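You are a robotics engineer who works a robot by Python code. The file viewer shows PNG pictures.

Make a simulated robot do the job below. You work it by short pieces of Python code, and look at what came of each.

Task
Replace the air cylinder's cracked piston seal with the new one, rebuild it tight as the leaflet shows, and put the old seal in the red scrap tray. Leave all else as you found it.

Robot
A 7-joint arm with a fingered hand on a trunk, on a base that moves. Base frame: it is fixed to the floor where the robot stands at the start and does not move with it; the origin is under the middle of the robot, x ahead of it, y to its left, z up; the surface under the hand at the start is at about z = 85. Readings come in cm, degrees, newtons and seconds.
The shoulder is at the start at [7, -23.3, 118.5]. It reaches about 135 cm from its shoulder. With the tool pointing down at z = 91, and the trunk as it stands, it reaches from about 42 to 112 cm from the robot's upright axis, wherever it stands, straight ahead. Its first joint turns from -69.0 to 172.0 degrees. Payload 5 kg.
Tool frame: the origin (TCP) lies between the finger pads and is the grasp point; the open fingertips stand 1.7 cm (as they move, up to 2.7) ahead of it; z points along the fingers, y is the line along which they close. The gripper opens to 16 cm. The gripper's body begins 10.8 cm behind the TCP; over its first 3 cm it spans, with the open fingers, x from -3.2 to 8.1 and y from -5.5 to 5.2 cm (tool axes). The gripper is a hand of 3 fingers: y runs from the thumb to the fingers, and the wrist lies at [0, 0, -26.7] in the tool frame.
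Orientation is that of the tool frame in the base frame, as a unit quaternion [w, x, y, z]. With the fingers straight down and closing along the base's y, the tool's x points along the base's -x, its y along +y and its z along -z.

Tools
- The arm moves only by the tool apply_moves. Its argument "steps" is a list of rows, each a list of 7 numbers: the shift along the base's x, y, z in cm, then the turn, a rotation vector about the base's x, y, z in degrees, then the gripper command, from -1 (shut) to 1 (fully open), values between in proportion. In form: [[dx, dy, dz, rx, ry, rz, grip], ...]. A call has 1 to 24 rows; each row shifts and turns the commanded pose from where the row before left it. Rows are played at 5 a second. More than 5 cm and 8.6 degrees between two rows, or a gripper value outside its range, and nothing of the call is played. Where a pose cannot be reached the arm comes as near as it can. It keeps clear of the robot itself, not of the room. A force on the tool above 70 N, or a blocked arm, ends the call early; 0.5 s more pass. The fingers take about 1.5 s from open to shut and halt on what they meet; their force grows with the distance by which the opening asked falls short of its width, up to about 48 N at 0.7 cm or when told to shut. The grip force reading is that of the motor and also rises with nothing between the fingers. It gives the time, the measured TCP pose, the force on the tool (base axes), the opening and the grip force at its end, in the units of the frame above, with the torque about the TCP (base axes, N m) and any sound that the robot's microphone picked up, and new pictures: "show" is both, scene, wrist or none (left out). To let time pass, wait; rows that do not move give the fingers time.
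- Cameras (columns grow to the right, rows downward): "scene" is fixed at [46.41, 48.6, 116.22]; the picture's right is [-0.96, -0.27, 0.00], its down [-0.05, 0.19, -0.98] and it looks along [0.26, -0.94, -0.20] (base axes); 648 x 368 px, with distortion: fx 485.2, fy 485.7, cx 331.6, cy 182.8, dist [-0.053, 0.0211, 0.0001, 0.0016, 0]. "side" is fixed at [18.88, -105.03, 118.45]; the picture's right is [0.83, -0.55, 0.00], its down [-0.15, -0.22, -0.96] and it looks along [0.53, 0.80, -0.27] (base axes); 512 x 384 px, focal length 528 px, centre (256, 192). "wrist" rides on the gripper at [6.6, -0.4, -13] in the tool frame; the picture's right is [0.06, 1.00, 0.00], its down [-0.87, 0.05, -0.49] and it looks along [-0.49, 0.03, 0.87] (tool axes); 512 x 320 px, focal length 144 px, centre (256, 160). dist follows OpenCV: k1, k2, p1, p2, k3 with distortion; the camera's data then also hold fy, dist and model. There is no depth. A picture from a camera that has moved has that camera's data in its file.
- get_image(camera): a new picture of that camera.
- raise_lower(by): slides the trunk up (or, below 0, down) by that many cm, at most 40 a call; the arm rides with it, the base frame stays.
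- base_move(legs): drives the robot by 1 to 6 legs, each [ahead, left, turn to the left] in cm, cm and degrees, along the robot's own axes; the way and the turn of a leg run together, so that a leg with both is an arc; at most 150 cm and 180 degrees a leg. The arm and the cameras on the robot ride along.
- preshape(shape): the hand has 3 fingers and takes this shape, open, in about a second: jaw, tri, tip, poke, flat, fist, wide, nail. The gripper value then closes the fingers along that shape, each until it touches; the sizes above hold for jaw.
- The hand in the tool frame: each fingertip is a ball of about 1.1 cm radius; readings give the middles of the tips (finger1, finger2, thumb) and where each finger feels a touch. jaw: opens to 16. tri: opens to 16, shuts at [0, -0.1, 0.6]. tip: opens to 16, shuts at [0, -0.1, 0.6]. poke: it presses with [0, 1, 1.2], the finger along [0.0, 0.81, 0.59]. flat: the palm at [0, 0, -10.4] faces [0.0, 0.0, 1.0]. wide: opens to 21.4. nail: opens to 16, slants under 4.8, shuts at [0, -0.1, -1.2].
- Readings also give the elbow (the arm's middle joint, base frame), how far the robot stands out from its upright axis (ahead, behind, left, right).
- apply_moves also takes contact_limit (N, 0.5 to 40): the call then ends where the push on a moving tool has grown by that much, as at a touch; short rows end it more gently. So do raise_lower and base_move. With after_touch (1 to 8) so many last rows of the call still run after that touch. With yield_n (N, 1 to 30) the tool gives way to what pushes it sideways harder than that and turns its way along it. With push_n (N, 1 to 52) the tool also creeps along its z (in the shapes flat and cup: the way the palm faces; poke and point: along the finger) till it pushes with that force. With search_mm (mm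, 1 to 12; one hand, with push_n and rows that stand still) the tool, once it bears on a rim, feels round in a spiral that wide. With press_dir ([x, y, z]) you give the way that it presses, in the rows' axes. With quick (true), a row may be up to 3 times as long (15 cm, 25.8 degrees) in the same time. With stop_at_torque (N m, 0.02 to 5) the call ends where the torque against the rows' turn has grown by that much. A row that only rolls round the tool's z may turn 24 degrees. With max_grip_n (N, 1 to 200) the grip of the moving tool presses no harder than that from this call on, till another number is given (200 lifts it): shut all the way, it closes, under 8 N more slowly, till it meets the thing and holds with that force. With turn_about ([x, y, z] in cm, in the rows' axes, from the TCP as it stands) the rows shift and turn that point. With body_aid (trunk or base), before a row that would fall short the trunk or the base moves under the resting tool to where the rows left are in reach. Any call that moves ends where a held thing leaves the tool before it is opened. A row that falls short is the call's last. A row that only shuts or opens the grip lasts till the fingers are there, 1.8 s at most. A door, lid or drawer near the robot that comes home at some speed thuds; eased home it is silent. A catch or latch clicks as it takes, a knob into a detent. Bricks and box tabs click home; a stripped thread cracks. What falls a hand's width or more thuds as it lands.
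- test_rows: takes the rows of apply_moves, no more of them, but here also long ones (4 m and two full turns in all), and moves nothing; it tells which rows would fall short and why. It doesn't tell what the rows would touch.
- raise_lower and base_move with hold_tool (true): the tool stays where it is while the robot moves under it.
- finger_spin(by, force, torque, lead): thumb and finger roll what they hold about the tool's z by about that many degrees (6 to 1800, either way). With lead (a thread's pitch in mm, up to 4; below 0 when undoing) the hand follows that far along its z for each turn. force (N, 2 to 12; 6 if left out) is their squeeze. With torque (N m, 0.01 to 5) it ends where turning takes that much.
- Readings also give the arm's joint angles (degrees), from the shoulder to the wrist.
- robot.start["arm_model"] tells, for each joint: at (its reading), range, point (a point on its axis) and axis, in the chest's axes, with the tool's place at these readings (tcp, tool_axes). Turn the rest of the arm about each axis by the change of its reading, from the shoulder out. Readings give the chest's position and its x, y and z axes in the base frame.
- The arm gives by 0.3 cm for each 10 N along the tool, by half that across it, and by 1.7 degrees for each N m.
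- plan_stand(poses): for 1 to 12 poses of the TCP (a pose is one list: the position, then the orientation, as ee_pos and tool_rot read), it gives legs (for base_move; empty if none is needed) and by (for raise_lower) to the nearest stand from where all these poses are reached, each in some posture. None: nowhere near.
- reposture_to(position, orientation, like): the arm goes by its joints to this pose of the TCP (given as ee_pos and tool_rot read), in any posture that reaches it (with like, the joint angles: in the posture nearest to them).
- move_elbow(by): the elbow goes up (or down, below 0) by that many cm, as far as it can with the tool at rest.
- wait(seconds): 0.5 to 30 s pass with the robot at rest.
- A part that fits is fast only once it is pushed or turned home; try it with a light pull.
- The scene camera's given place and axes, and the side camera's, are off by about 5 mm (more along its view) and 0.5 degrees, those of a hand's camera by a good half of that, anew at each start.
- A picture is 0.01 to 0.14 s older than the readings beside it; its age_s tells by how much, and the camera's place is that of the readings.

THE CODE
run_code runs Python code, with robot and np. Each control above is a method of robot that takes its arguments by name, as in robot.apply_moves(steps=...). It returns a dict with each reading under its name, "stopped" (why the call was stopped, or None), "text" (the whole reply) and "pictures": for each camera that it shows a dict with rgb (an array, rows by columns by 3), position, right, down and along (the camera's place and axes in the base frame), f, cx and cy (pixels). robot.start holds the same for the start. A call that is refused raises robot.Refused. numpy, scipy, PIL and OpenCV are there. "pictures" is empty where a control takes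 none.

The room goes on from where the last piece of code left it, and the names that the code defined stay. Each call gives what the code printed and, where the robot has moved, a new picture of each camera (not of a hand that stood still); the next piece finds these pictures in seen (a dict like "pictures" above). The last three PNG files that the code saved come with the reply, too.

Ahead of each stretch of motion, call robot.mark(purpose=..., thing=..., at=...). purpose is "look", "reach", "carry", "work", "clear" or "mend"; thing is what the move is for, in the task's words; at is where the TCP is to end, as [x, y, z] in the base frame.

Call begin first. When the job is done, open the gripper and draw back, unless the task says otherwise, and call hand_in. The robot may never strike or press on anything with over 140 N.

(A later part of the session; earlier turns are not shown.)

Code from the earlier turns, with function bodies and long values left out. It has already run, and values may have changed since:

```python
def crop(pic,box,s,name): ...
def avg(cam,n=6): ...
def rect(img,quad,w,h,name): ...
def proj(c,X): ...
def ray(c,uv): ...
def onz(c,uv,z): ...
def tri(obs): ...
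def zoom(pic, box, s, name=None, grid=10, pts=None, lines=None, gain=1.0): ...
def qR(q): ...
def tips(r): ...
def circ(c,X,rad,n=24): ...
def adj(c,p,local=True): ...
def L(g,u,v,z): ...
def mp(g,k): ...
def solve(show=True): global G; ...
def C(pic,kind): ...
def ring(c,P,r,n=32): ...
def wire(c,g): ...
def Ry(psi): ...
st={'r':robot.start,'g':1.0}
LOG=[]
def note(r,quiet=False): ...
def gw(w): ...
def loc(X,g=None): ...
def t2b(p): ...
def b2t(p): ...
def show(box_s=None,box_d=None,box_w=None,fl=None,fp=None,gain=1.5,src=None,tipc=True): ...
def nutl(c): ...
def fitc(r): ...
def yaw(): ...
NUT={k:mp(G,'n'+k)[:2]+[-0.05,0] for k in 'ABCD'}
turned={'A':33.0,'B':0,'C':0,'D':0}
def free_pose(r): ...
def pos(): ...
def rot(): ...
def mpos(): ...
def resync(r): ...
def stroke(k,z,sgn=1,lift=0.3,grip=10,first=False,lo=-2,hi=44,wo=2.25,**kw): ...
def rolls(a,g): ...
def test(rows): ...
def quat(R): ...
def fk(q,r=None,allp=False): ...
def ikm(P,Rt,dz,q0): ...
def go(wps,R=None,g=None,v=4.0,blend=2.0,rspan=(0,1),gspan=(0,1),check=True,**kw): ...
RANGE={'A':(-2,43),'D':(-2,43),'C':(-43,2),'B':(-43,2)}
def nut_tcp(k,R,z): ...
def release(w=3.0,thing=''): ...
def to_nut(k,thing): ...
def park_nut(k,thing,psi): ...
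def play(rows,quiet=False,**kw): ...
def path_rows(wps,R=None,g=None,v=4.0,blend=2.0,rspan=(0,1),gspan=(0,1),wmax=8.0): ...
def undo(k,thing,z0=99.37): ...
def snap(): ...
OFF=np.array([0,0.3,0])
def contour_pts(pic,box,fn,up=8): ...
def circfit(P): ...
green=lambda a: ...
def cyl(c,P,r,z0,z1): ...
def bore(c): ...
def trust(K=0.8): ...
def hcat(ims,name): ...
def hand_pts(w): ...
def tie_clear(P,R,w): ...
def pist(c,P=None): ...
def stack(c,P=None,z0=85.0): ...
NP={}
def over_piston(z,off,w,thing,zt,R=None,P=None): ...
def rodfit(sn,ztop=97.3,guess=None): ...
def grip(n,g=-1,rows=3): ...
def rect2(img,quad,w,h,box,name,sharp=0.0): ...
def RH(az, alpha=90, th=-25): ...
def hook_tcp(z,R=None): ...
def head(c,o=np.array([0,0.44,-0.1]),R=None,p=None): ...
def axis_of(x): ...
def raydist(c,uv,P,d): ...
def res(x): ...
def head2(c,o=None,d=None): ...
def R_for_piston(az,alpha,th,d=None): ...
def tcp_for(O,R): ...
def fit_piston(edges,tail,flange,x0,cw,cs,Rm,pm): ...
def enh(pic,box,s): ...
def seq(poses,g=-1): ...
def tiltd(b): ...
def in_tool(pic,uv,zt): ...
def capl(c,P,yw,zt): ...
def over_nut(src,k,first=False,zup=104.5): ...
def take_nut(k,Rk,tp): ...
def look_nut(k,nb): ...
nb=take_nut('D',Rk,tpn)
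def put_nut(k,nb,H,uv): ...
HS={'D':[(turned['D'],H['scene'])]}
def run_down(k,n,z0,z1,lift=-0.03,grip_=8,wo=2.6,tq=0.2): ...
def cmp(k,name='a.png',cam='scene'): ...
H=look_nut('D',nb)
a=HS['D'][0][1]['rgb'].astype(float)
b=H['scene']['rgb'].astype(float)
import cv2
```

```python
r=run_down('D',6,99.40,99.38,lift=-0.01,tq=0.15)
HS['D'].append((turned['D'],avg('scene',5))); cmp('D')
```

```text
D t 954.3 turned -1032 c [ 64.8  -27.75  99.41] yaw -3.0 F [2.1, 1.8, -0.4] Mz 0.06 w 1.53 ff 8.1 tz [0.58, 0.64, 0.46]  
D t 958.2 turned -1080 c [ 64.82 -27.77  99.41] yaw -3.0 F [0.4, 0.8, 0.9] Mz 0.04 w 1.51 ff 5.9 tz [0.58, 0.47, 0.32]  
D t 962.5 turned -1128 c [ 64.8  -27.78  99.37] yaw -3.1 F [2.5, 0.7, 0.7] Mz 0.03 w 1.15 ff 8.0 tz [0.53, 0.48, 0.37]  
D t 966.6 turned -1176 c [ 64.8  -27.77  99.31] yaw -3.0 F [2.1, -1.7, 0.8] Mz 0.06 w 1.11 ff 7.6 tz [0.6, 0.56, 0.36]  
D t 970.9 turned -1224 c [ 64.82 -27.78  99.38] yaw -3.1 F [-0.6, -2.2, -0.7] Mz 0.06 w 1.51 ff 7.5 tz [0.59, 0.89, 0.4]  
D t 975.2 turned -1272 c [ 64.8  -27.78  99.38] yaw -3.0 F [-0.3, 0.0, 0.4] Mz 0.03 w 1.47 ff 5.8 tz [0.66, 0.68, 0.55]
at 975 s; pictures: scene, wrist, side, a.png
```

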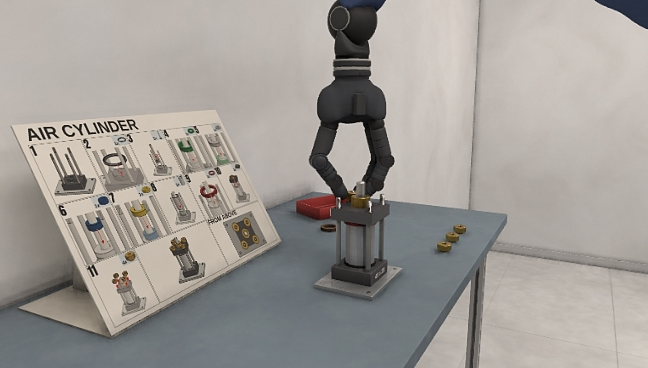

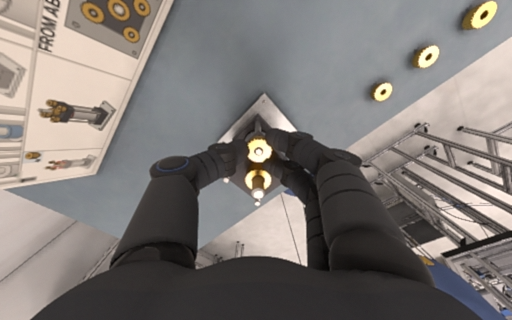

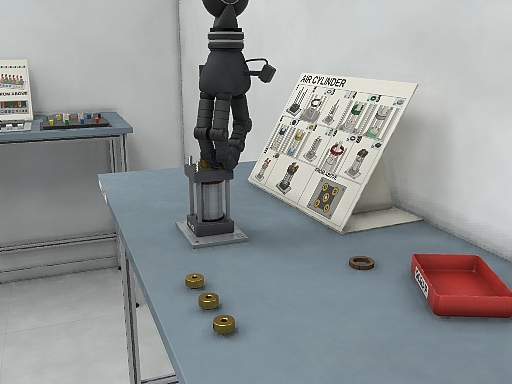

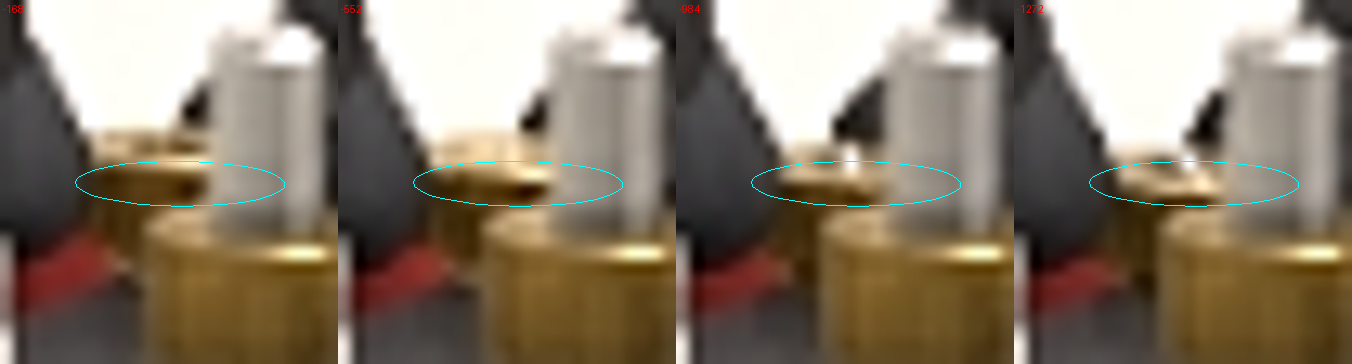

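```python
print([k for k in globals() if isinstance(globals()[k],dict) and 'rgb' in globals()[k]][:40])
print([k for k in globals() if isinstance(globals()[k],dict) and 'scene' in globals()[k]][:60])
S0=robot.start['pictures']['scene']
HS['x']=None
sv=HS['D']; HS['D']=[(0,S0)]+sv[-2:]; cmp('D'); HS['D']=sv
zoom(S0,(325,170,395,215),14,'b.png',gain=1.4)
zoom(HS['D'][-1][1],(325,170,395,215),14,'c.png',gain=1.4)
```

```text
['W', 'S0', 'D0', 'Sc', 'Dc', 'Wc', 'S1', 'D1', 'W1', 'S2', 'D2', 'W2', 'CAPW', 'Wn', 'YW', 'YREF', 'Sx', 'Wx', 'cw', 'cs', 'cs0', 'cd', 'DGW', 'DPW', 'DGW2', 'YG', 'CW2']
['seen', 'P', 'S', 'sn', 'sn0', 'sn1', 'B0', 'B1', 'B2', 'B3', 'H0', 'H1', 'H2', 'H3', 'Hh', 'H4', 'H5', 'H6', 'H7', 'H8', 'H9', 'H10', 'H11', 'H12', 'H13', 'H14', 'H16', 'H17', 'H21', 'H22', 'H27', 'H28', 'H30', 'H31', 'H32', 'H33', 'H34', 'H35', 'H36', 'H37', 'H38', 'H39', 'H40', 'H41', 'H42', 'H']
at 975 s; pictures: a.png, b.png, c.png
```

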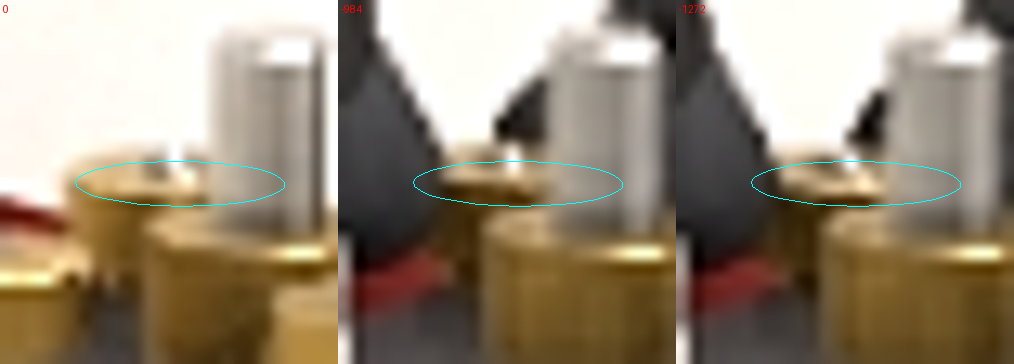

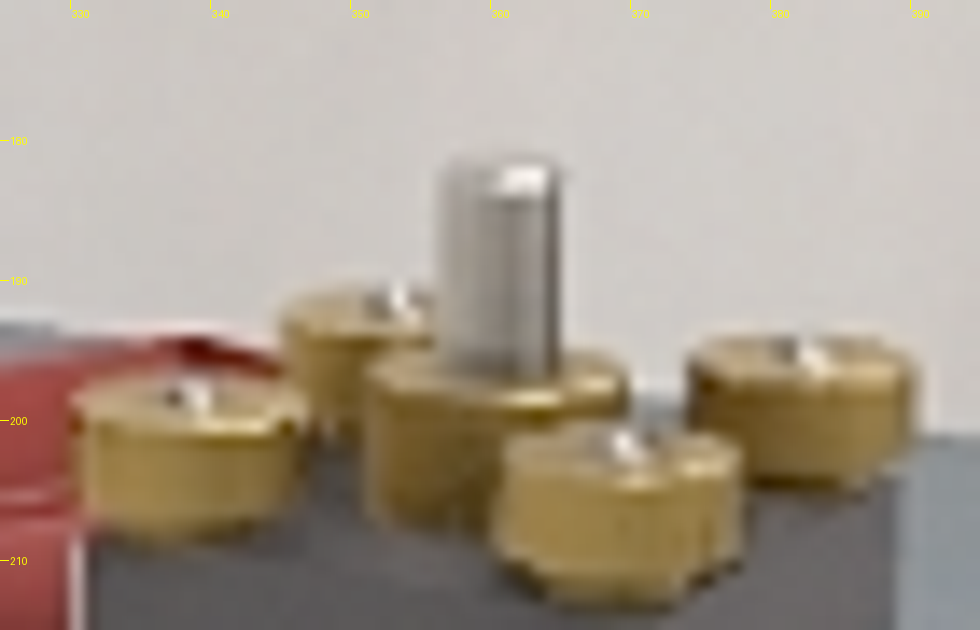

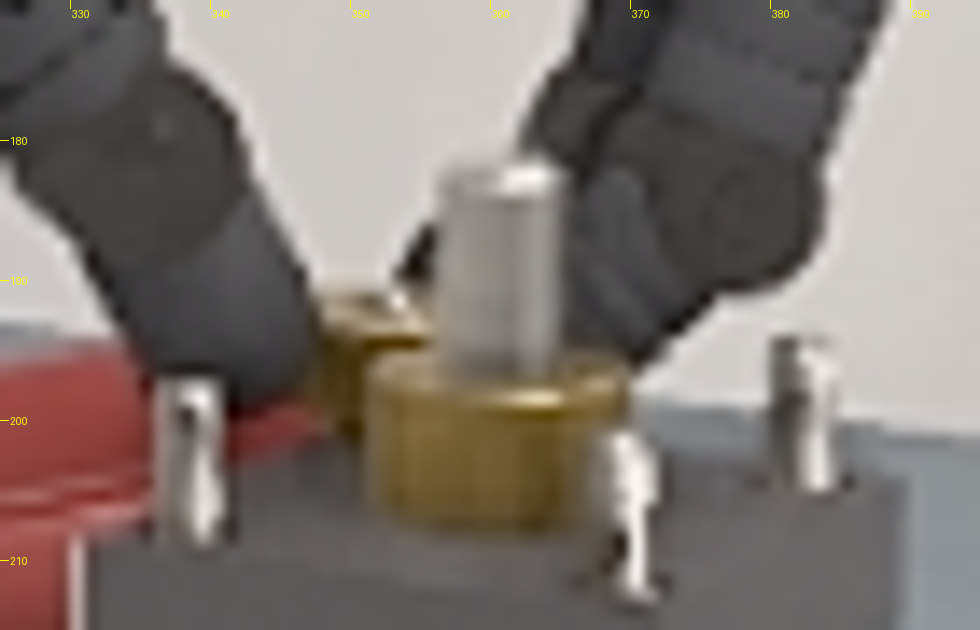

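```python
WD=[avg('wrist',3)]
for i in range(3):
    r=run_down('D',1,99.38,99.38,lift=-0.01,grip_=10,tq=0.15)
    WD.append(avg('wrist',3))
    if r['stopped'] or r['torque'][2]>0.13: break
from PIL import Image
def wcmp(WD,name='a.png'):
    Image.fromarray(np.hstack([np.array(Image.fromarray(np.clip(w['rgb'][130:172,238:280],0,255).astype(np.uint8)).resize((336,336),Image.BICUBIC)) for w in WD[-4:]])).save(name)
wcmp(WD)
```

```text
D t 979.3 turned -1320 c [ 64.82 -27.78  99.37] yaw -3.0 F [0.3, -1.8, -0.1] Mz 0.05 w 1.54 ff 9.8 tz [0.65, 0.63, 0.38]  
D t 983.4 turned -1368 c [ 64.82 -27.77  99.38] yaw -3.0 F [1.8, 2.0, -0.8] Mz 0.01 w 1.52 ff 9.7 tz [0.5, 0.47, 0.5]  
D t 987.7 turned -1416 c [ 64.82 -27.78  99.39] yaw -3.0 F [1.3, 2.3, 0.0] Mz 0.04 w 1.49 ff 8.0 tz [0.62, 0.59, 0.41]
at 988 s; pictures: scene, wrist, side, a.png
```

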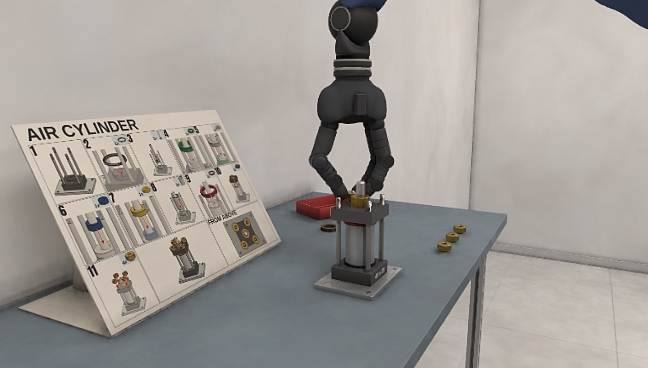

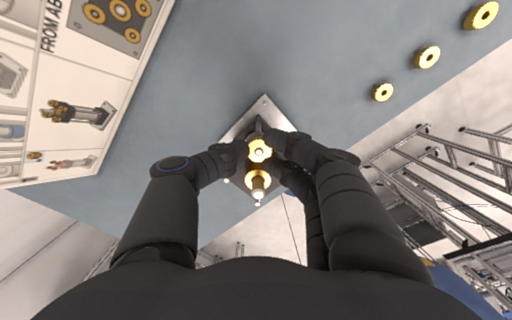

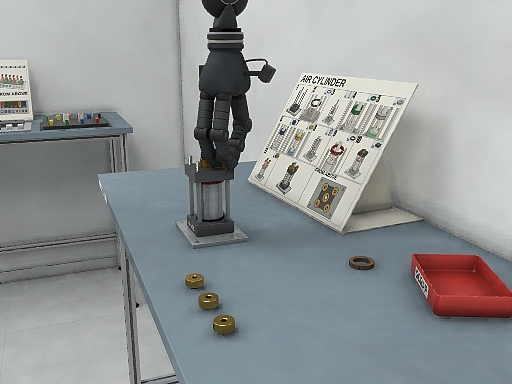

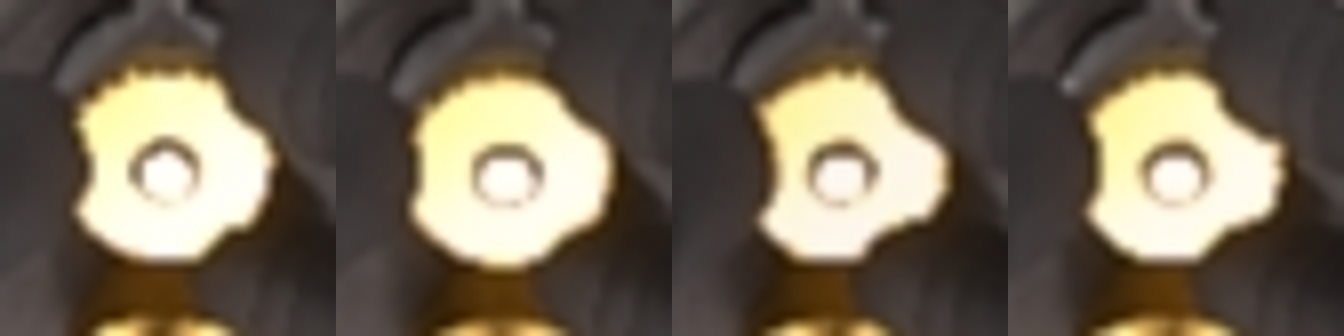

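```python
HS['D'].append((turned['D'],avg('scene',8)))
np.set_printoptions(linewidth=200)
for t,p in [(0,S0)]+HS['D']:
    a=p['rgb'].astype(float)
    yb=(a[...,0]-a[...,2])
    print('%6.0f'%t,'R-B',np.round(yb[186:199,349:352].mean(1)),' B',np.round(a[186:199,349:352,2].mean(1)))
sv=HS['D']; HS['D']=[(0,S0)]+sv[-3:]; cmp('D'); HS['D']=sv
r=note(robot.wait(seconds=0.5)); print(r['text'])
```

```text
0 R-B [11. 11. 12. 17. 27. 39. 52. 60. 63. 63. 61. 60. 58.]  B [176. 176. 176. 177. 145. 101.  93.  97.  13.  23.  33.  24.  21.]
  -168 R-B [13. 17. 28. 43. 50. 50. 48. 48. 46. 45. 44. 44. 45.]  B [177. 177. 164.  89.  68.  72.  15.  13.  12.  14.  26.  20.  23.]
  -552 R-B [12. 15. 23. 40. 53. 56. 52. 48. 46. 43. 43. 44. 45.]  B [177. 176. 172. 133. 112. 107.  40.   7.  14.  10.  22.  16.  15.]
  -984 R-B [12. 12. 14. 22. 32. 41. 46. 47. 44. 42. 41. 41. 41.]  B [180. 183. 181. 166. 110.  78.  96.  13.  12.  13.  22.  18.  20.]
 -1272 R-B [12. 12. 13. 17. 25. 35. 43. 44. 40. 38. 38. 39. 38.]  B [177. 176. 176. 178. 141.  66.  87.  70.  10.   8.  19.  17.  16.]
 -1416 R-B [12. 11. 11. 14. 22. 34. 43. 47. 46. 42. 41. 42. 43.]  B [179. 182. 185. 176. 135.  93.  84.  96.  16.  17.  26.  20.  21.]
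t 988.2 pos [65.13, -27.62, 99.45] ypr [119.8  -0.   -0.3] F [1.4, 1.8, -0.6] M [0.03, -0.01, 0.05] w 1.47 ff 9.7 STOP: None
    mean force: [0.9, 1.86, -0.02] | fingertips: [[1.49, 1.6, 0.73], [-1.54, 1.67, 0.67], [0.01, -1.74, 0.33]] | touch: [[0.9, 1.29, 0.59], [-1.0, 1.16, 0.61], [-0.01, -1.08, 0.39]]
time: 988.2
ee_pos: [65.13, -27.62, 99.45]
tool_rot: [-0.002, 0.865, -0.501, 0.001]
force: [1.4, 1.8, -0.6]
mean force: [0.9, 1.86, -0.02]
torque: [0.03, -0.01, 0.05]
gripper_width: 1.47
finger_force: 9.7
shape: tip
fingertips: [[1.49, 1.6, 0.73], [-1.54, 1.67, 0.67], [0.01, -1.74, 0.33]]
touch: [[0.9, 1.29, 0.59], [-1.0, 1.16, 0.61], [-0.01, -1.08, 0.39]]
joint angles: [-42.7, 137.4, 47.5, 121.1, -66.9, 24.1, -49.0]
elbow: [38.06, -59.58, 148.65]
trunk travel left (down, up): [-57.6, 36.4]
robot x, y, heading: [-0.01, 0.06, -0.2]
stands out: [72.2, 28.0, 28.0, 69.6]
chest position: [0.47, -0.36, 118.53]
chest axes: [[1.0, 0.0001, -0.004], [0.0, 1.0, 0.0041], [0.004, -0.0041, 1.0]]
at 988 s; pictures: scene, wrist, side, a.png
```

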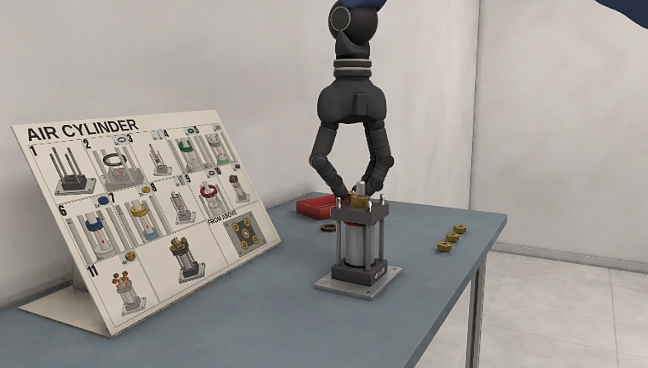

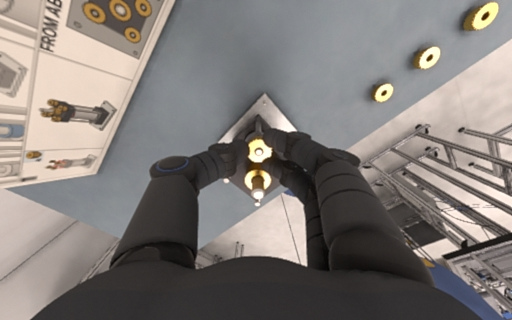

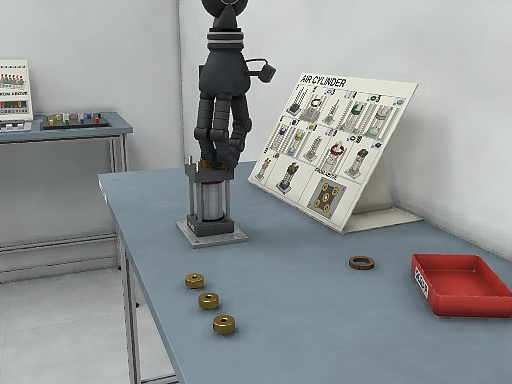

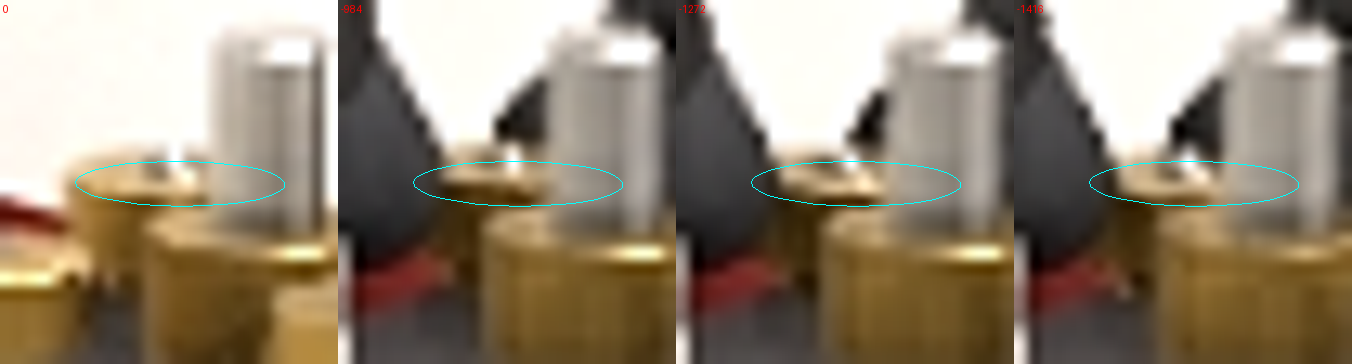

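```python
x=robot.get_image(camera='wrist'); print([k for k in x]); print(x['text'])
T=[]
for i in range(5):
    r=note(robot.wait(seconds=0.5),True); T.append(r['torque'])
print(np.array(T), np.mean(T,0))
```

```text
['stopped', 'text', 'taken', 'pictures']
taken
[[-0.02  0.01  0.03]
 [-0.01 -0.04  0.07]
 [ 0.    0.01  0.03]
 [ 0.   -0.02  0.05]
 [ 0.04 -0.01  0.03]] [ 0.   -0.01  0.04]
at 991 s; pictures: scene, wrist, side
```

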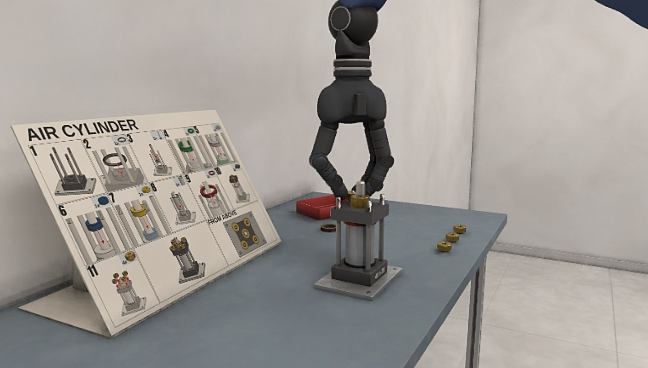

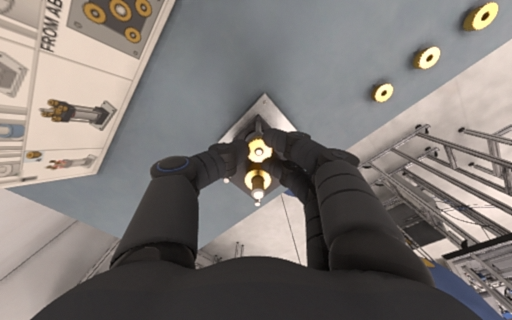

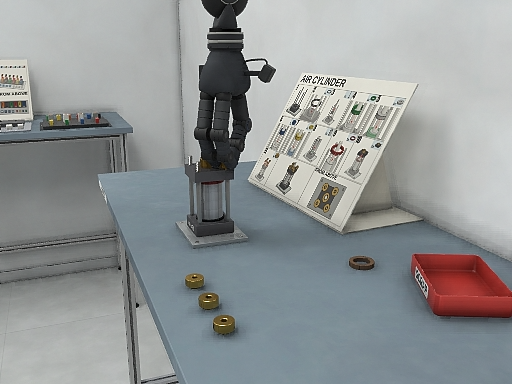

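```python
r=run_down('D',3,99.37,99.37,lift=-0.01,grip_=12,tq=0.15)
HS['D'].append((turned['D'],avg('scene',8)))
for t,p in [(0,S0)]+HS['D'][-3:]:
    a=p['rgb'].astype(float)
    print('%6.0f'%t,' B',np.round(a[186:199,349:352,2].mean(1)))
sv=HS['D']; HS['D']=[(0,S0)]+sv[-3:]; cmp('D'); HS['D']=sv
print(r['text'])
```

```text
D t 995.0 turned -1464 c [ 64.82 -27.76  99.37] yaw -3.0 F [2.6, -2.0, 0.0] Mz 0.1 w 1.74 ff 11.9 tz [0.59, 0.63, 0.41]  
D t 999.4 turned -1512 c [ 64.81 -27.77  99.38] yaw -3.0 F [2.9, 0.2, 0.8] Mz 0.09 w 1.51 ff 12.5 tz [0.57, 0.98, 0.44]  
D t 1003.5 turned -1560 c [ 64.8  -27.79  99.38] yaw -3.0 F [2.8, -1.8, -0.3] Mz 0.13 w 1.47 ff 11.9 tz [0.56, 0.86, 0.55]  
     0  B [176. 176. 176. 177. 145. 101.  93.  97.  13.  23.  33.  24.  21.]
 -1272  B [177. 176. 176. 178. 141.  66.  87.  70.  10.   8.  19.  17.  16.]
 -1416  B [179. 182. 185. 176. 135.  93.  84.  96.  16.  17.  26.  20.  21.]
 -1560  B [178. 182. 185. 179. 151. 105.  87. 103.   6.  23.  32.  22.  23.]
time: 1003.5
ee_pos: [65.1, -27.72, 99.42]
tool_rot: [0.002, 0.864, -0.503, -0.001]
force: [2.8, -1.8, -0.3]
torque: [0.03, 0.02, 0.13]
gripper_width: 1.47
finger_force: 11.9
shape: tip
fingertips: [[1.54, 1.56, 0.63], [-1.5, 1.78, 0.57], [0.02, -1.84, 0.49]]
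touch: [[0.86, 1.08, 0.56], [-1.2, 1.2, 0.86], [-0.03, -0.89, 0.55]]
joint angles: [-42.7, 137.6, 47.5, 120.9, -67.1, 24.5, -48.9]
elbow: [38.24, -59.05, 148.76]
joints allow a turn about the tool's z of: [220.0, -120.0]
trunk travel left (down, up): [-57.6, 36.4]
robot x, y, heading: [-0.01, 0.06, -0.2]
stands out: [72.3, 28.0, 28.0, 69.5]
chest position: [0.51, -0.51, 118.56]
chest axes: [[1.0, -0.0001, -0.0041], [0.0001, 1.0, 0.0046], [0.0041, -0.0046, 1.0]]
at 1003 s; pictures: scene, wrist, side, a.png
```

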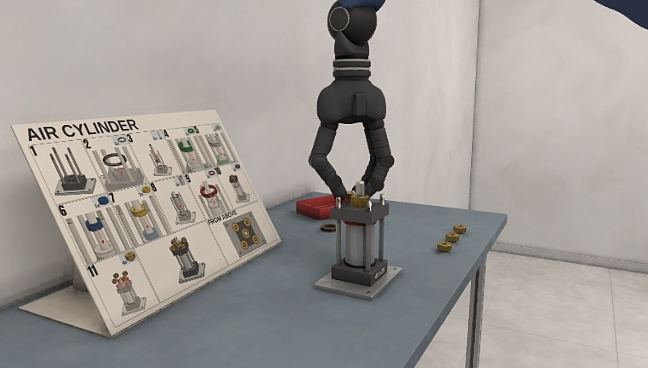

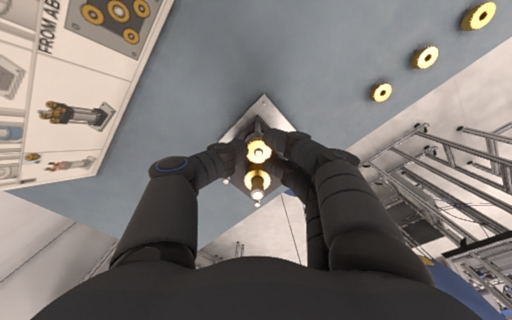

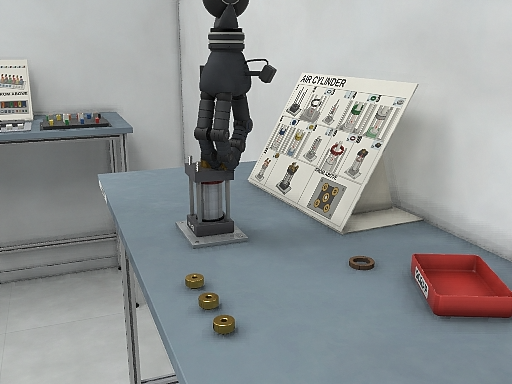

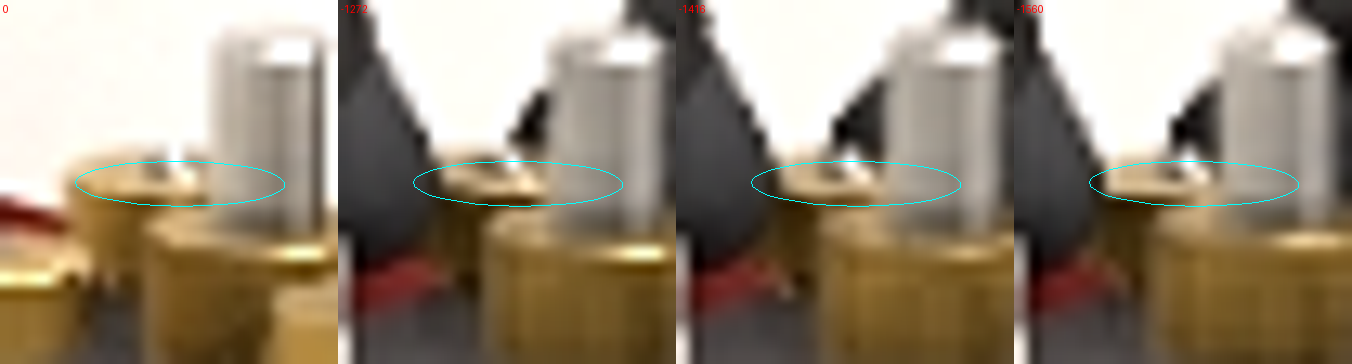

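```python
def side_by(ps,box,s,name,gain=1.4):
    Image.fromarray(np.hstack([np.array(Image.fromarray(np.clip(p['rgb'][box[1]:box[3],box[0]:box[2]].astype(float)*gain,0,255).astype(np.uint8)).resize(((box[2]-box[0])*s,(box[3]-box[1])*s),Image.BICUBIC)) for p in ps])).save(name)
side_by([HS['D'][-3][1],HS['D'][-2][1],HS['D'][-1][1]],(310,172,405,302),5,'a.png')
Dn=avg('side',6)
side_by([H['side'],Dn],(172,140,255,252),7,'b.png')
for t,p in HS['D']:
    a=HS['D'][0][1]['rgb'].astype(float); b=p['rgb'].astype(float)
    print(t,[np.round(cv2.phaseCorrelate(a[y0:y1,x0:x1].mean(2),b[y0:y1,x0:x1].mean(2))[0],2) for (x0,y0,x1,y1) in ((305,262,410,305),(325,205,395,230))])
d=np.abs(HS['D'][-1][1]['rgb'].astype(float)-HS['D'][-3][1]['rgb'].astype(float))*4
side_by([{'rgb':d}],(310,172,405,302),7,'c.png',1)
```

```text
-168.14699326243107 [array([0. , 0.5]), array([-0. ,  0.5])]
-552.1721230560963 [array([0.02, 0.49]), array([0.  , 0.54])]
-984.2425043777838 [array([0.03, 0.48]), array([-0.03,  0.48])]
-1272.32644907977 [array([0.03, 0.51]), array([-0.02,  0.51])]
-1416.2533048239477 [array([0.02, 0.48]), array([-0.06,  0.44])]
-1560.2741413838537 [array([0.02, 0.5 ]), array([-0.08,  0.29])]
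at 1003 s; pictures: a.png, b.png, c.png
```

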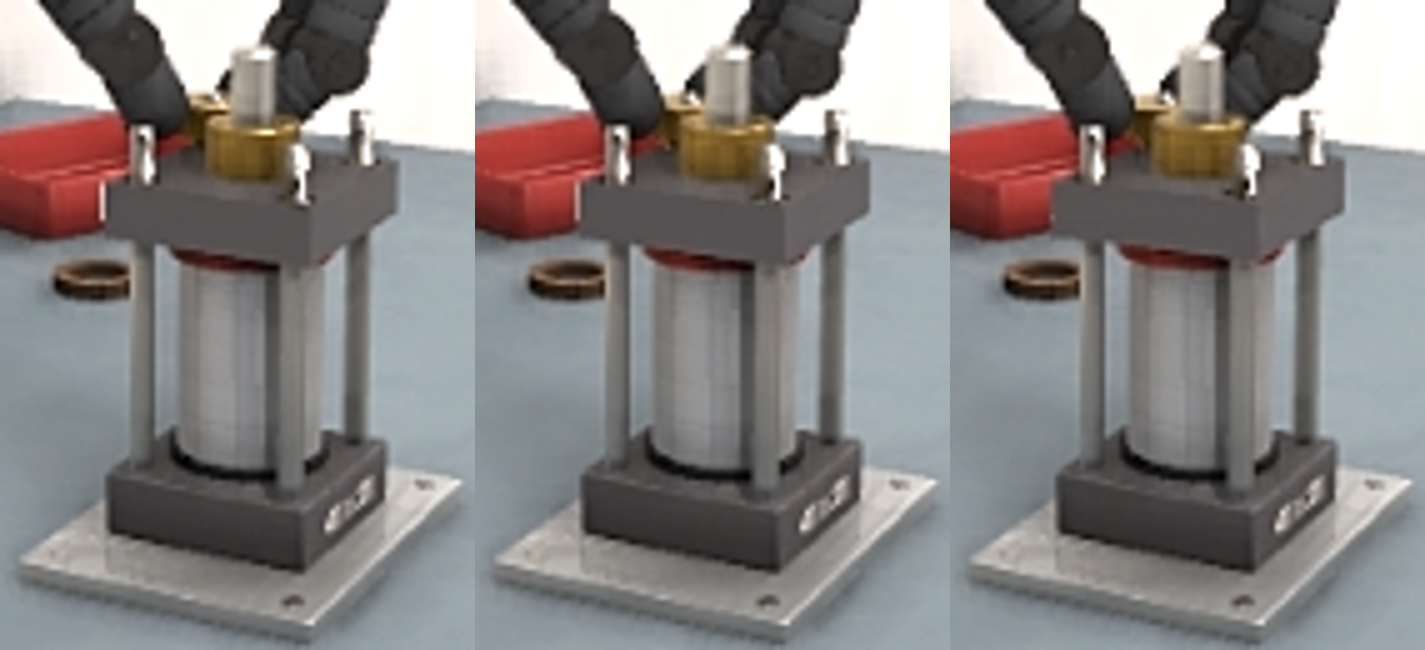

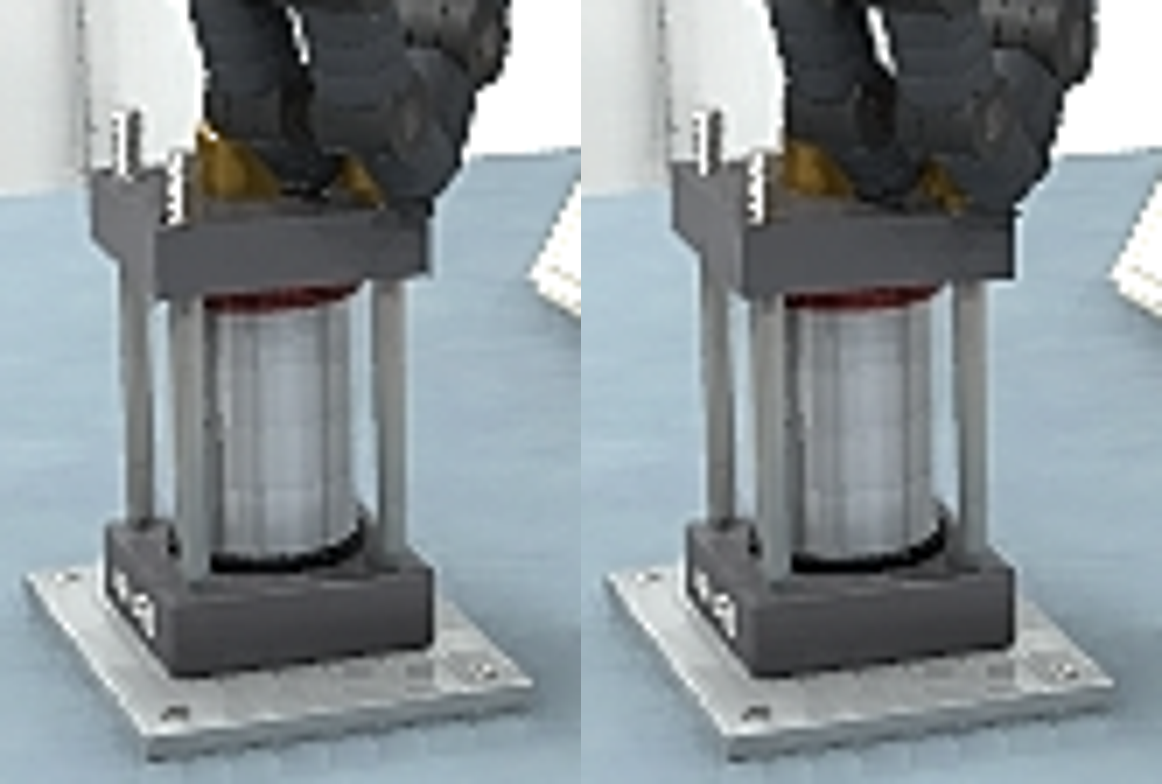

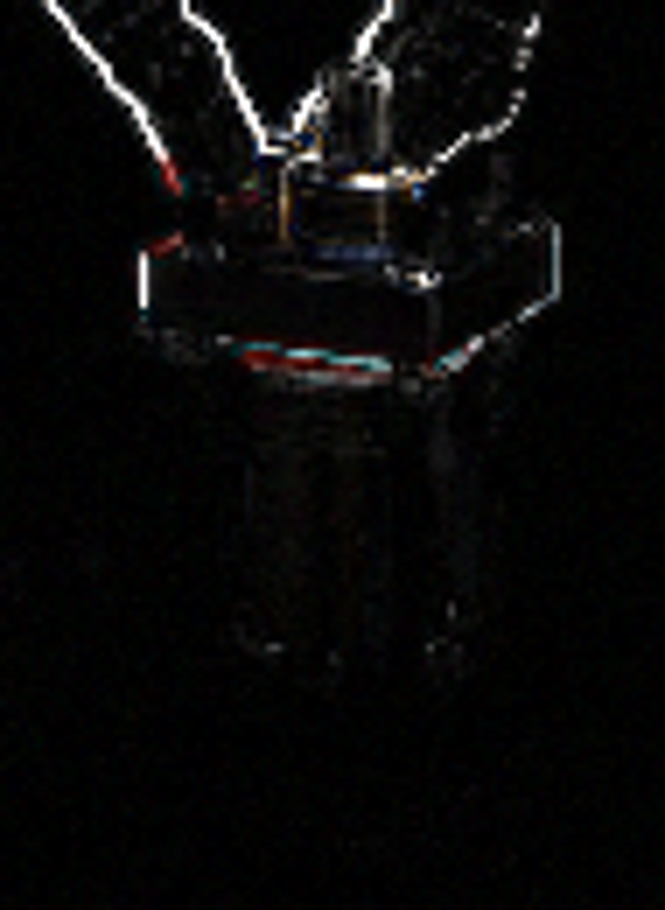

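```python
r=run_down('D',1,99.42,99.42,lift=0.0,grip_=18,tq=0.18)
HS['D'].append((turned['D'],avg('scene',8)))
for t,p in HS['D'][-3:]:
    a=HS['D'][0][1]['rgb'].astype(float); b=p['rgb'].astype(float)
    print(t,[np.round(cv2.phaseCorrelate(a[y0:y1,x0:x1].mean(2),b[y0:y1,x0:x1].mean(2))[0],2) for (x0,y0,x1,y1) in ((305,262,410,306),(325,205,395,229),(352,194,372,204))], np.round(b[186:199,349:352,2].mean(1)))
side_by([p for t,p in HS['D'][-3:]],(322,172,395,235),6,'a.png')
print(r['text'])
```

```text
D t 1012.4 turned -1608 c [ 64.83 -27.73  99.45] yaw -2.8 F [12.9, 5.1, 0.7] Mz 0.15 w 0.58 ff 17.8 tz [None, 0.5, 0.53]  
-1416.2533048239477 [array([0.02, 0.49]), array([-0.04, -0.01]), array([-0.19,  0.19])] [179. 182. 185. 176. 135.  93.  84.  96.  16.  17.  26.  20.  21.]
-1560.2741413838537 [array([0.01, 0.52]), array([-0.01, -0.22]), array([0.17, 0.17])] [178. 182. 185. 179. 151. 105.  87. 103.   6.  23.  32.  22.  23.]
-1608.1062520278588 [array([0.05, 0.48]), array([ 0.04, -0.15]), array([0.29, 0.25])] [ 19.  11.  90. 161. 146.  66.  48.  62.  16.  11.  19.  21.  21.]
time: 1012.4
ee_pos: [65.36, -27.4, 99.53]
tool_rot: [-0.001, 0.867, -0.498, 0.003]
force: [12.9, 5.1, 0.7]
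torque: [-0.01, -0.1, 0.15]
gripper_width: 0.58
finger_force: 17.8
shape: tip
fingertips: [[1.51, -0.79, -0.14], [-1.45, 2.15, 0.46], [-0.03, -1.5, 0.49]]
touch: [-, [-1.45, 1.64, 0.5], [0.38, -0.88, 0.53]]
joint angles: [-42.4, 137.7, 47.4, 121.1, -66.6, 24.0, -49.1]
elbow: [37.93, -58.79, 148.95]
joints allow a turn about the tool's z of: [220.0, -120.0]
trunk travel left (down, up): [-57.5, 36.5]
robot x, y, heading: [-0.02, 0.07, -0.2]
stands out: [72.1, 28.0, 28.0, 69.3]
chest position: [0.5, -0.42, 118.45]
chest axes: [[1.0, 0.0, -0.0049], [0.0, 1.0, 0.0037], [0.0049, -0.0037, 1.0]]
at 1012 s; pictures: scene, wrist, side, a.png
```

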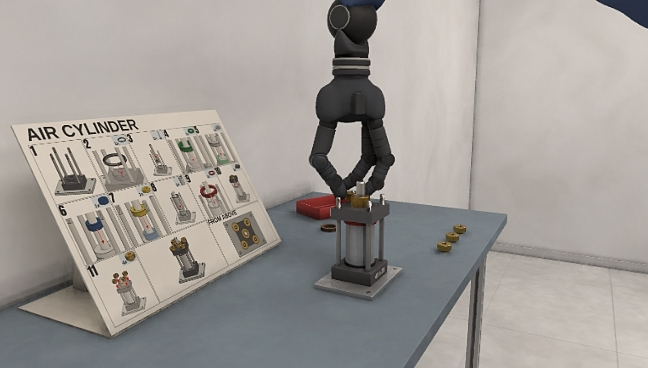

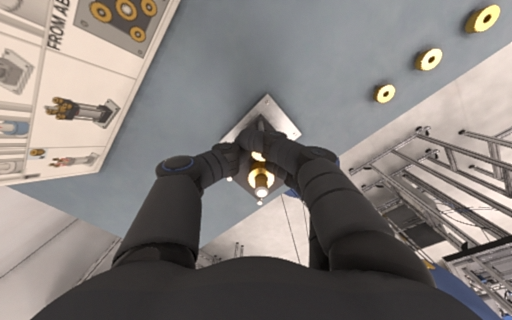

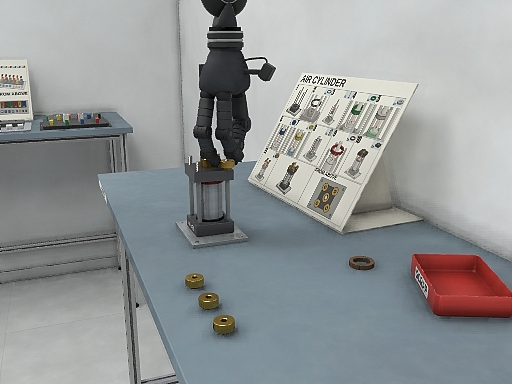

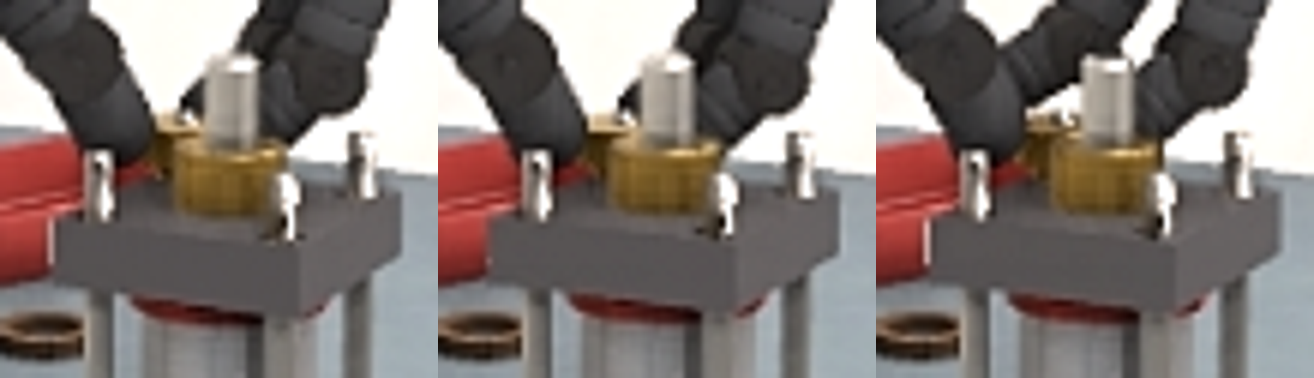

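```python
r=run_down('D',1,99.40,99.40,lift=0.0,grip_=11,tq=0.18)
HS['D'].append((turned['D'],avg('scene',8)))
def capshift(p):
    a=HS['D'][0][1]['rgb'].astype(float); b=p['rgb'].astype(float)
    return [np.round(cv2.phaseCorrelate(a[y0:y1,x0:x1].mean(2),b[y0:y1,x0:x1].mean(2))[0],2) for (x0,y0,x1,y1) in ((305,262,410,306),(325,205,395,229))], np.round(b[216:228,362:366,0].mean(1)-b[216:228,362:366,2].mean(1))
for t,p in HS['D'][-5:]:
    print(t,capshift(p), np.round(p['rgb'][186:199,349:352,2].mean(1)))
side_by([p for t,p in HS['D'][-4:]],(322,172,395,235),5,'a.png')
print(r['fingertips'],r['touch'])
```

```text
D t 1015.3 turned -1654 c [ 66.02 -27.21  99.66] yaw -0.9 F [22.0, 6.7, 0.8] Mz 0.26 w 2.93 ff 0.0 tz [0.72, 0.85, None] stopped in row 2: the torque grew by the amount asked; the commanded pose is now the measured one 
-1272.32644907977 ([array([0.02, 0.5 ]), array([-0.02, -0.06])], array([2., 2., 2., 2., 3., 2., 2., 4., 7., 9., 7., 4.])) [177. 176. 176. 178. 141.  66.  87.  70.  10.   8.  19.  17.  16.]
-1416.2533048239477 ([array([0.02, 0.49]), array([-0.04, -0.01])], array([ 2.,  3.,  2.,  3.,  3.,  3.,  3.,  6., 10., 12.,  8.,  4.])) [179. 182. 185. 176. 135.  93.  84.  96.  16.  17.  26.  20.  21.]
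-1560.2741413838537 ([array([0.01, 0.52]), array([-0.01, -0.22])], array([ 3.,  3.,  3.,  2.,  2.,  3.,  6., 12., 16., 15.,  9.,  4.])) [178. 182. 185. 179. 151. 105.  87. 103.   6.  23.  32.  22.  23.]
-1608.1062520278588 ([array([0.05, 0.48]), array([ 0.04, -0.15])], array([ 2.,  2.,  3.,  2.,  4.,  4.,  8., 14., 18., 16.,  9.,  3.])) [ 19.  11.  90. 161. 146.  66.  48.  62.  16.  11.  19.  21.  21.]
-1653.9571304922874 ([array([0.03, 0.51]), array([ 0.04, -0.29])], array([ 3.,  3.,  3.,  3.,  3.,  3.,  6., 12., 15., 13.,  7.,  3.])) [ 23.  47. 102. 190. 150.  71.  43.  42.  35.  25.  28.  30.  28.]
[[1.46, 0.89, -0.13], [-1.48, 3.61, 0.8], [0.0, -2.42, 0.53]] [[0.87, 1.36, 0.72], [-0.95, 2.95, 0.85], None]
at 1015 s; pictures: scene, wrist, side, a.png
```

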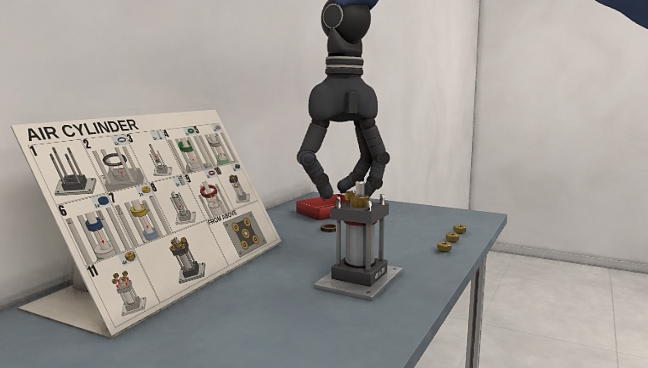

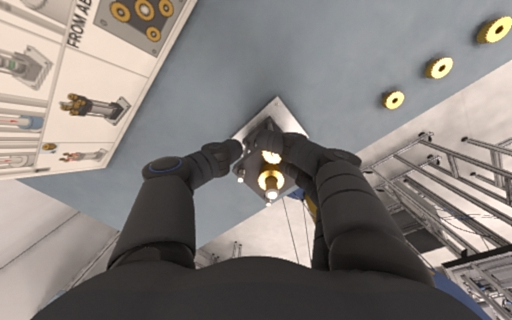

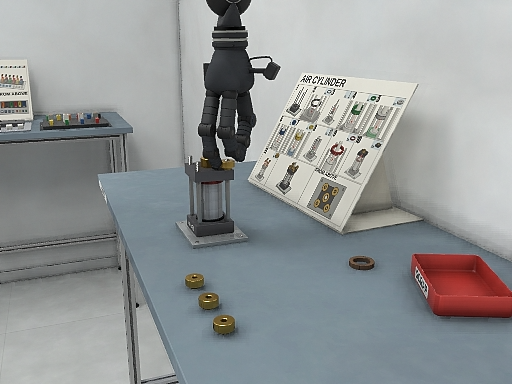

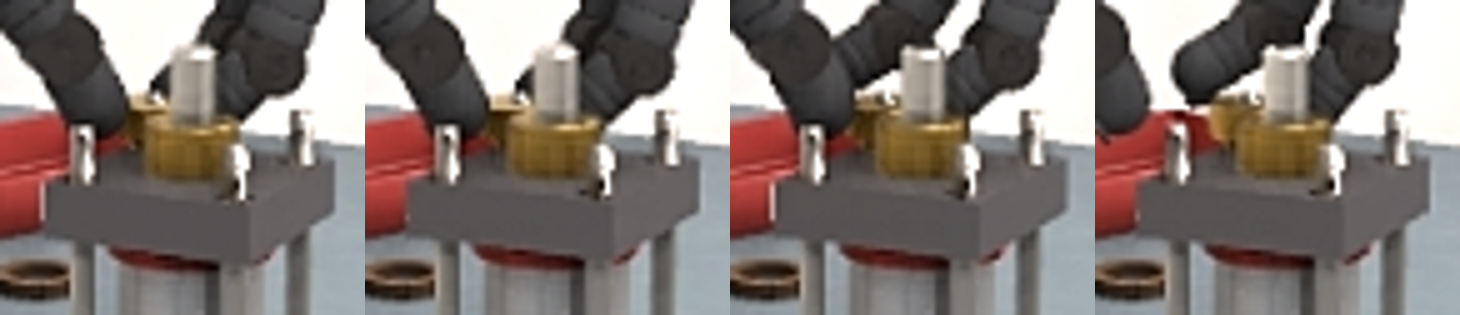

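```python
print(st['r']['ee_pos'],pos(),st['g'])
R=rot(); ex=R[:,0]; ey=R[:,1]; g=gw(2.6)
robot.mark(purpose='mend',thing='brass nut on tie rod',at=list(pos()+0.6*ex+[0,0,1.4]))
rows=[list(0.35*ex-0.15*ey+[0,0,0.35])+[0,0,0,g],list(0.25*ex+[0,0,0.5])+[0,0,0,g],[0,0,0.55,0,0,0,g],[0,0,0,0,0,0,g]]
r=play(rows)
HS['D'].append((turned['D'],avg('scene',8)))
for t,p in HS['D'][-5:]:
    print(t,capshift(p), np.round(p['rgb'][186:199,349:352,2].mean(1)))
side_by([S0]+[p for t,p in HS['D'][-2:]],(322,172,395,235),6,'a.png')
```

```text
[66.6, -26.95, 99.68] [ 66.27 -27.05  99.67] -1.0
t 1017.2 pos [66.58, -27.57, 101.01] ypr [121.3   0.1  -1. ] F [0.1, -0.1, 0.1] M [0.01, 0.03, 0.04] w 2.57 ff 0.0 STOP: None
    fingertips: [[1.45, 2.42, 0.63], [-1.45, 2.32, 0.62], [0.0, -2.42, 0.53]] | joints allow a turn about the tool's z of: [220.0, -120.0]
-1416.2533048239477 ([array([0.02, 0.49]), array([-0.04, -0.01])], array([ 2.,  3.,  2.,  3.,  3.,  3.,  3.,  6., 10., 12.,  8.,  4.])) [179. 182. 185. 176. 135.  93.  84.  96.  16.  17.  26.  20.  21.]
-1560.2741413838537 ([array([0.01, 0.52]), array([-0.01, -0.22])], array([ 3.,  3.,  3.,  2.,  2.,  3.,  6., 12., 16., 15.,  9.,  4.])) [178. 182. 185. 179. 151. 105.  87. 103.   6.  23.  32.  22.  23.]
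-1608.1062520278588 ([array([0.05, 0.48]), array([ 0.04, -0.15])], array([ 2.,  2.,  3.,  2.,  4.,  4.,  8., 14., 18., 16.,  9.,  3.])) [ 19.  11.  90. 161. 146.  66.  48.  62.  16.  11.  19.  21.  21.]
-1653.9571304922874 ([array([0.03, 0.51]), array([ 0.04, -0.29])], array([ 3.,  3.,  3.,  3.,  3.,  3.,  6., 12., 15., 13.,  7.,  3.])) [ 23.  47. 102. 190. 150.  71.  43.  42.  35.  25.  28.  30.  28.]
-1653.9571304922874 ([array([0.04, 0.54]), array([ 0.1 , -0.42])], array([ 3.,  3.,  2.,  2.,  3.,  5., 10., 16., 16., 12.,  6.,  3.])) [ 95. 140. 179. 186. 154.  91.  73.  77.  31.  39.  34.  33.  37.]
at 1017 s; pictures: scene, wrist, side, a.png
```

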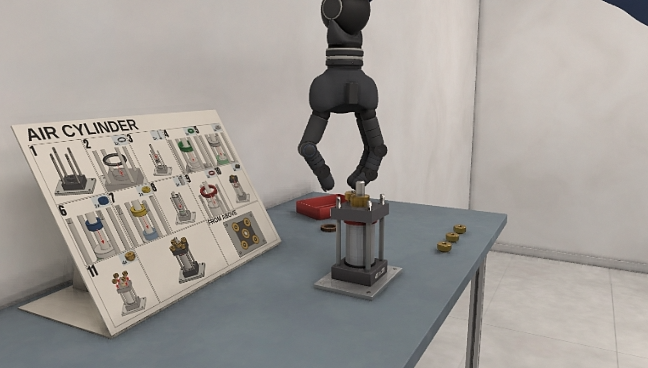

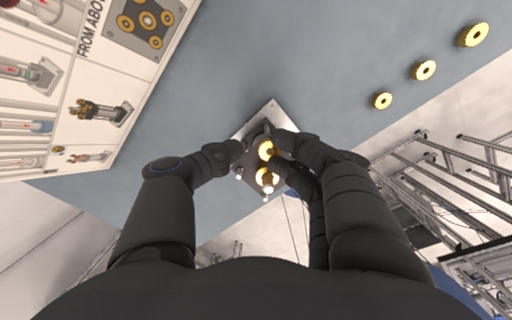

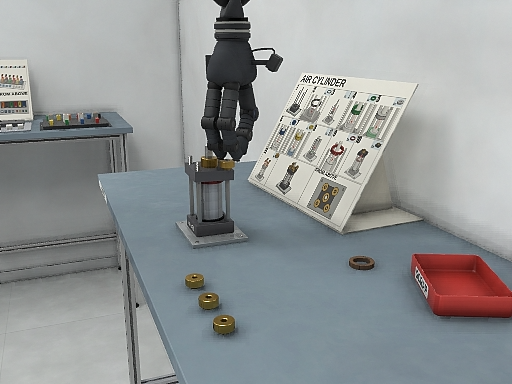

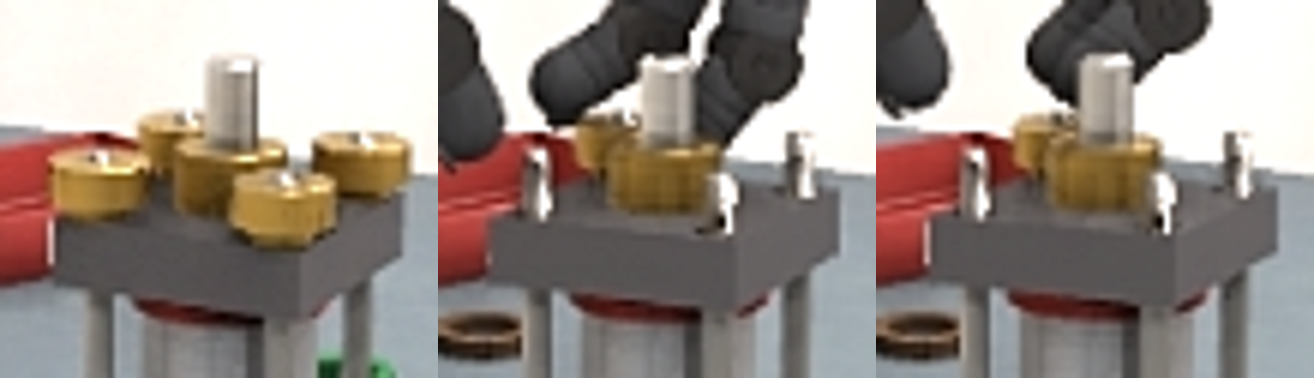

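```python
resync(st['r'])
Rk,tp=over_nut('C','B')
Hn={c:avg(c,3) for c in ('wrist','side','scene')}
def fl(c): return [ring(c,np.r_[NP['C'][:2],86.5],1.33),ring(c,np.r_[t2b(OFF)[:2],86.5],0.4)]
us=proj(C(Hn['scene'],'s'),np.r_[NP['C'][:2],87.5])[0].astype(int); ud=proj(C(Hn['side'],'d'),np.r_[NP['C'][:2],87.5])[0].astype(int)
show(None,(ud[0]-35,ud[1]-35,ud[0]+35,ud[1]+25),(216,105,300,185),src=Hn,tipc=False,gain=1.2,fl=fl)
print(tp,pos())
```

```text
t 1020.5 pos [50.51, -42.59, 88.59] ypr [102.2   0.3  -0.1] F [0.2, -0.3, 0.3] M [-0.01, 0.01, -0.03] w 2.58 ff 0.0 STOP: None
    fingertips: [[1.45, 2.42, 0.63], [-1.47, 2.44, 0.55], [0.0, -2.42, 0.53]] | joints allow a turn about the tool's z of: [210.0, -130.0]
[ 50.59 -42.85  86.88] [ 50.59 -42.83  88.67]
at 1021 s; pictures: scene, wrist, side, b.png, c.png
```

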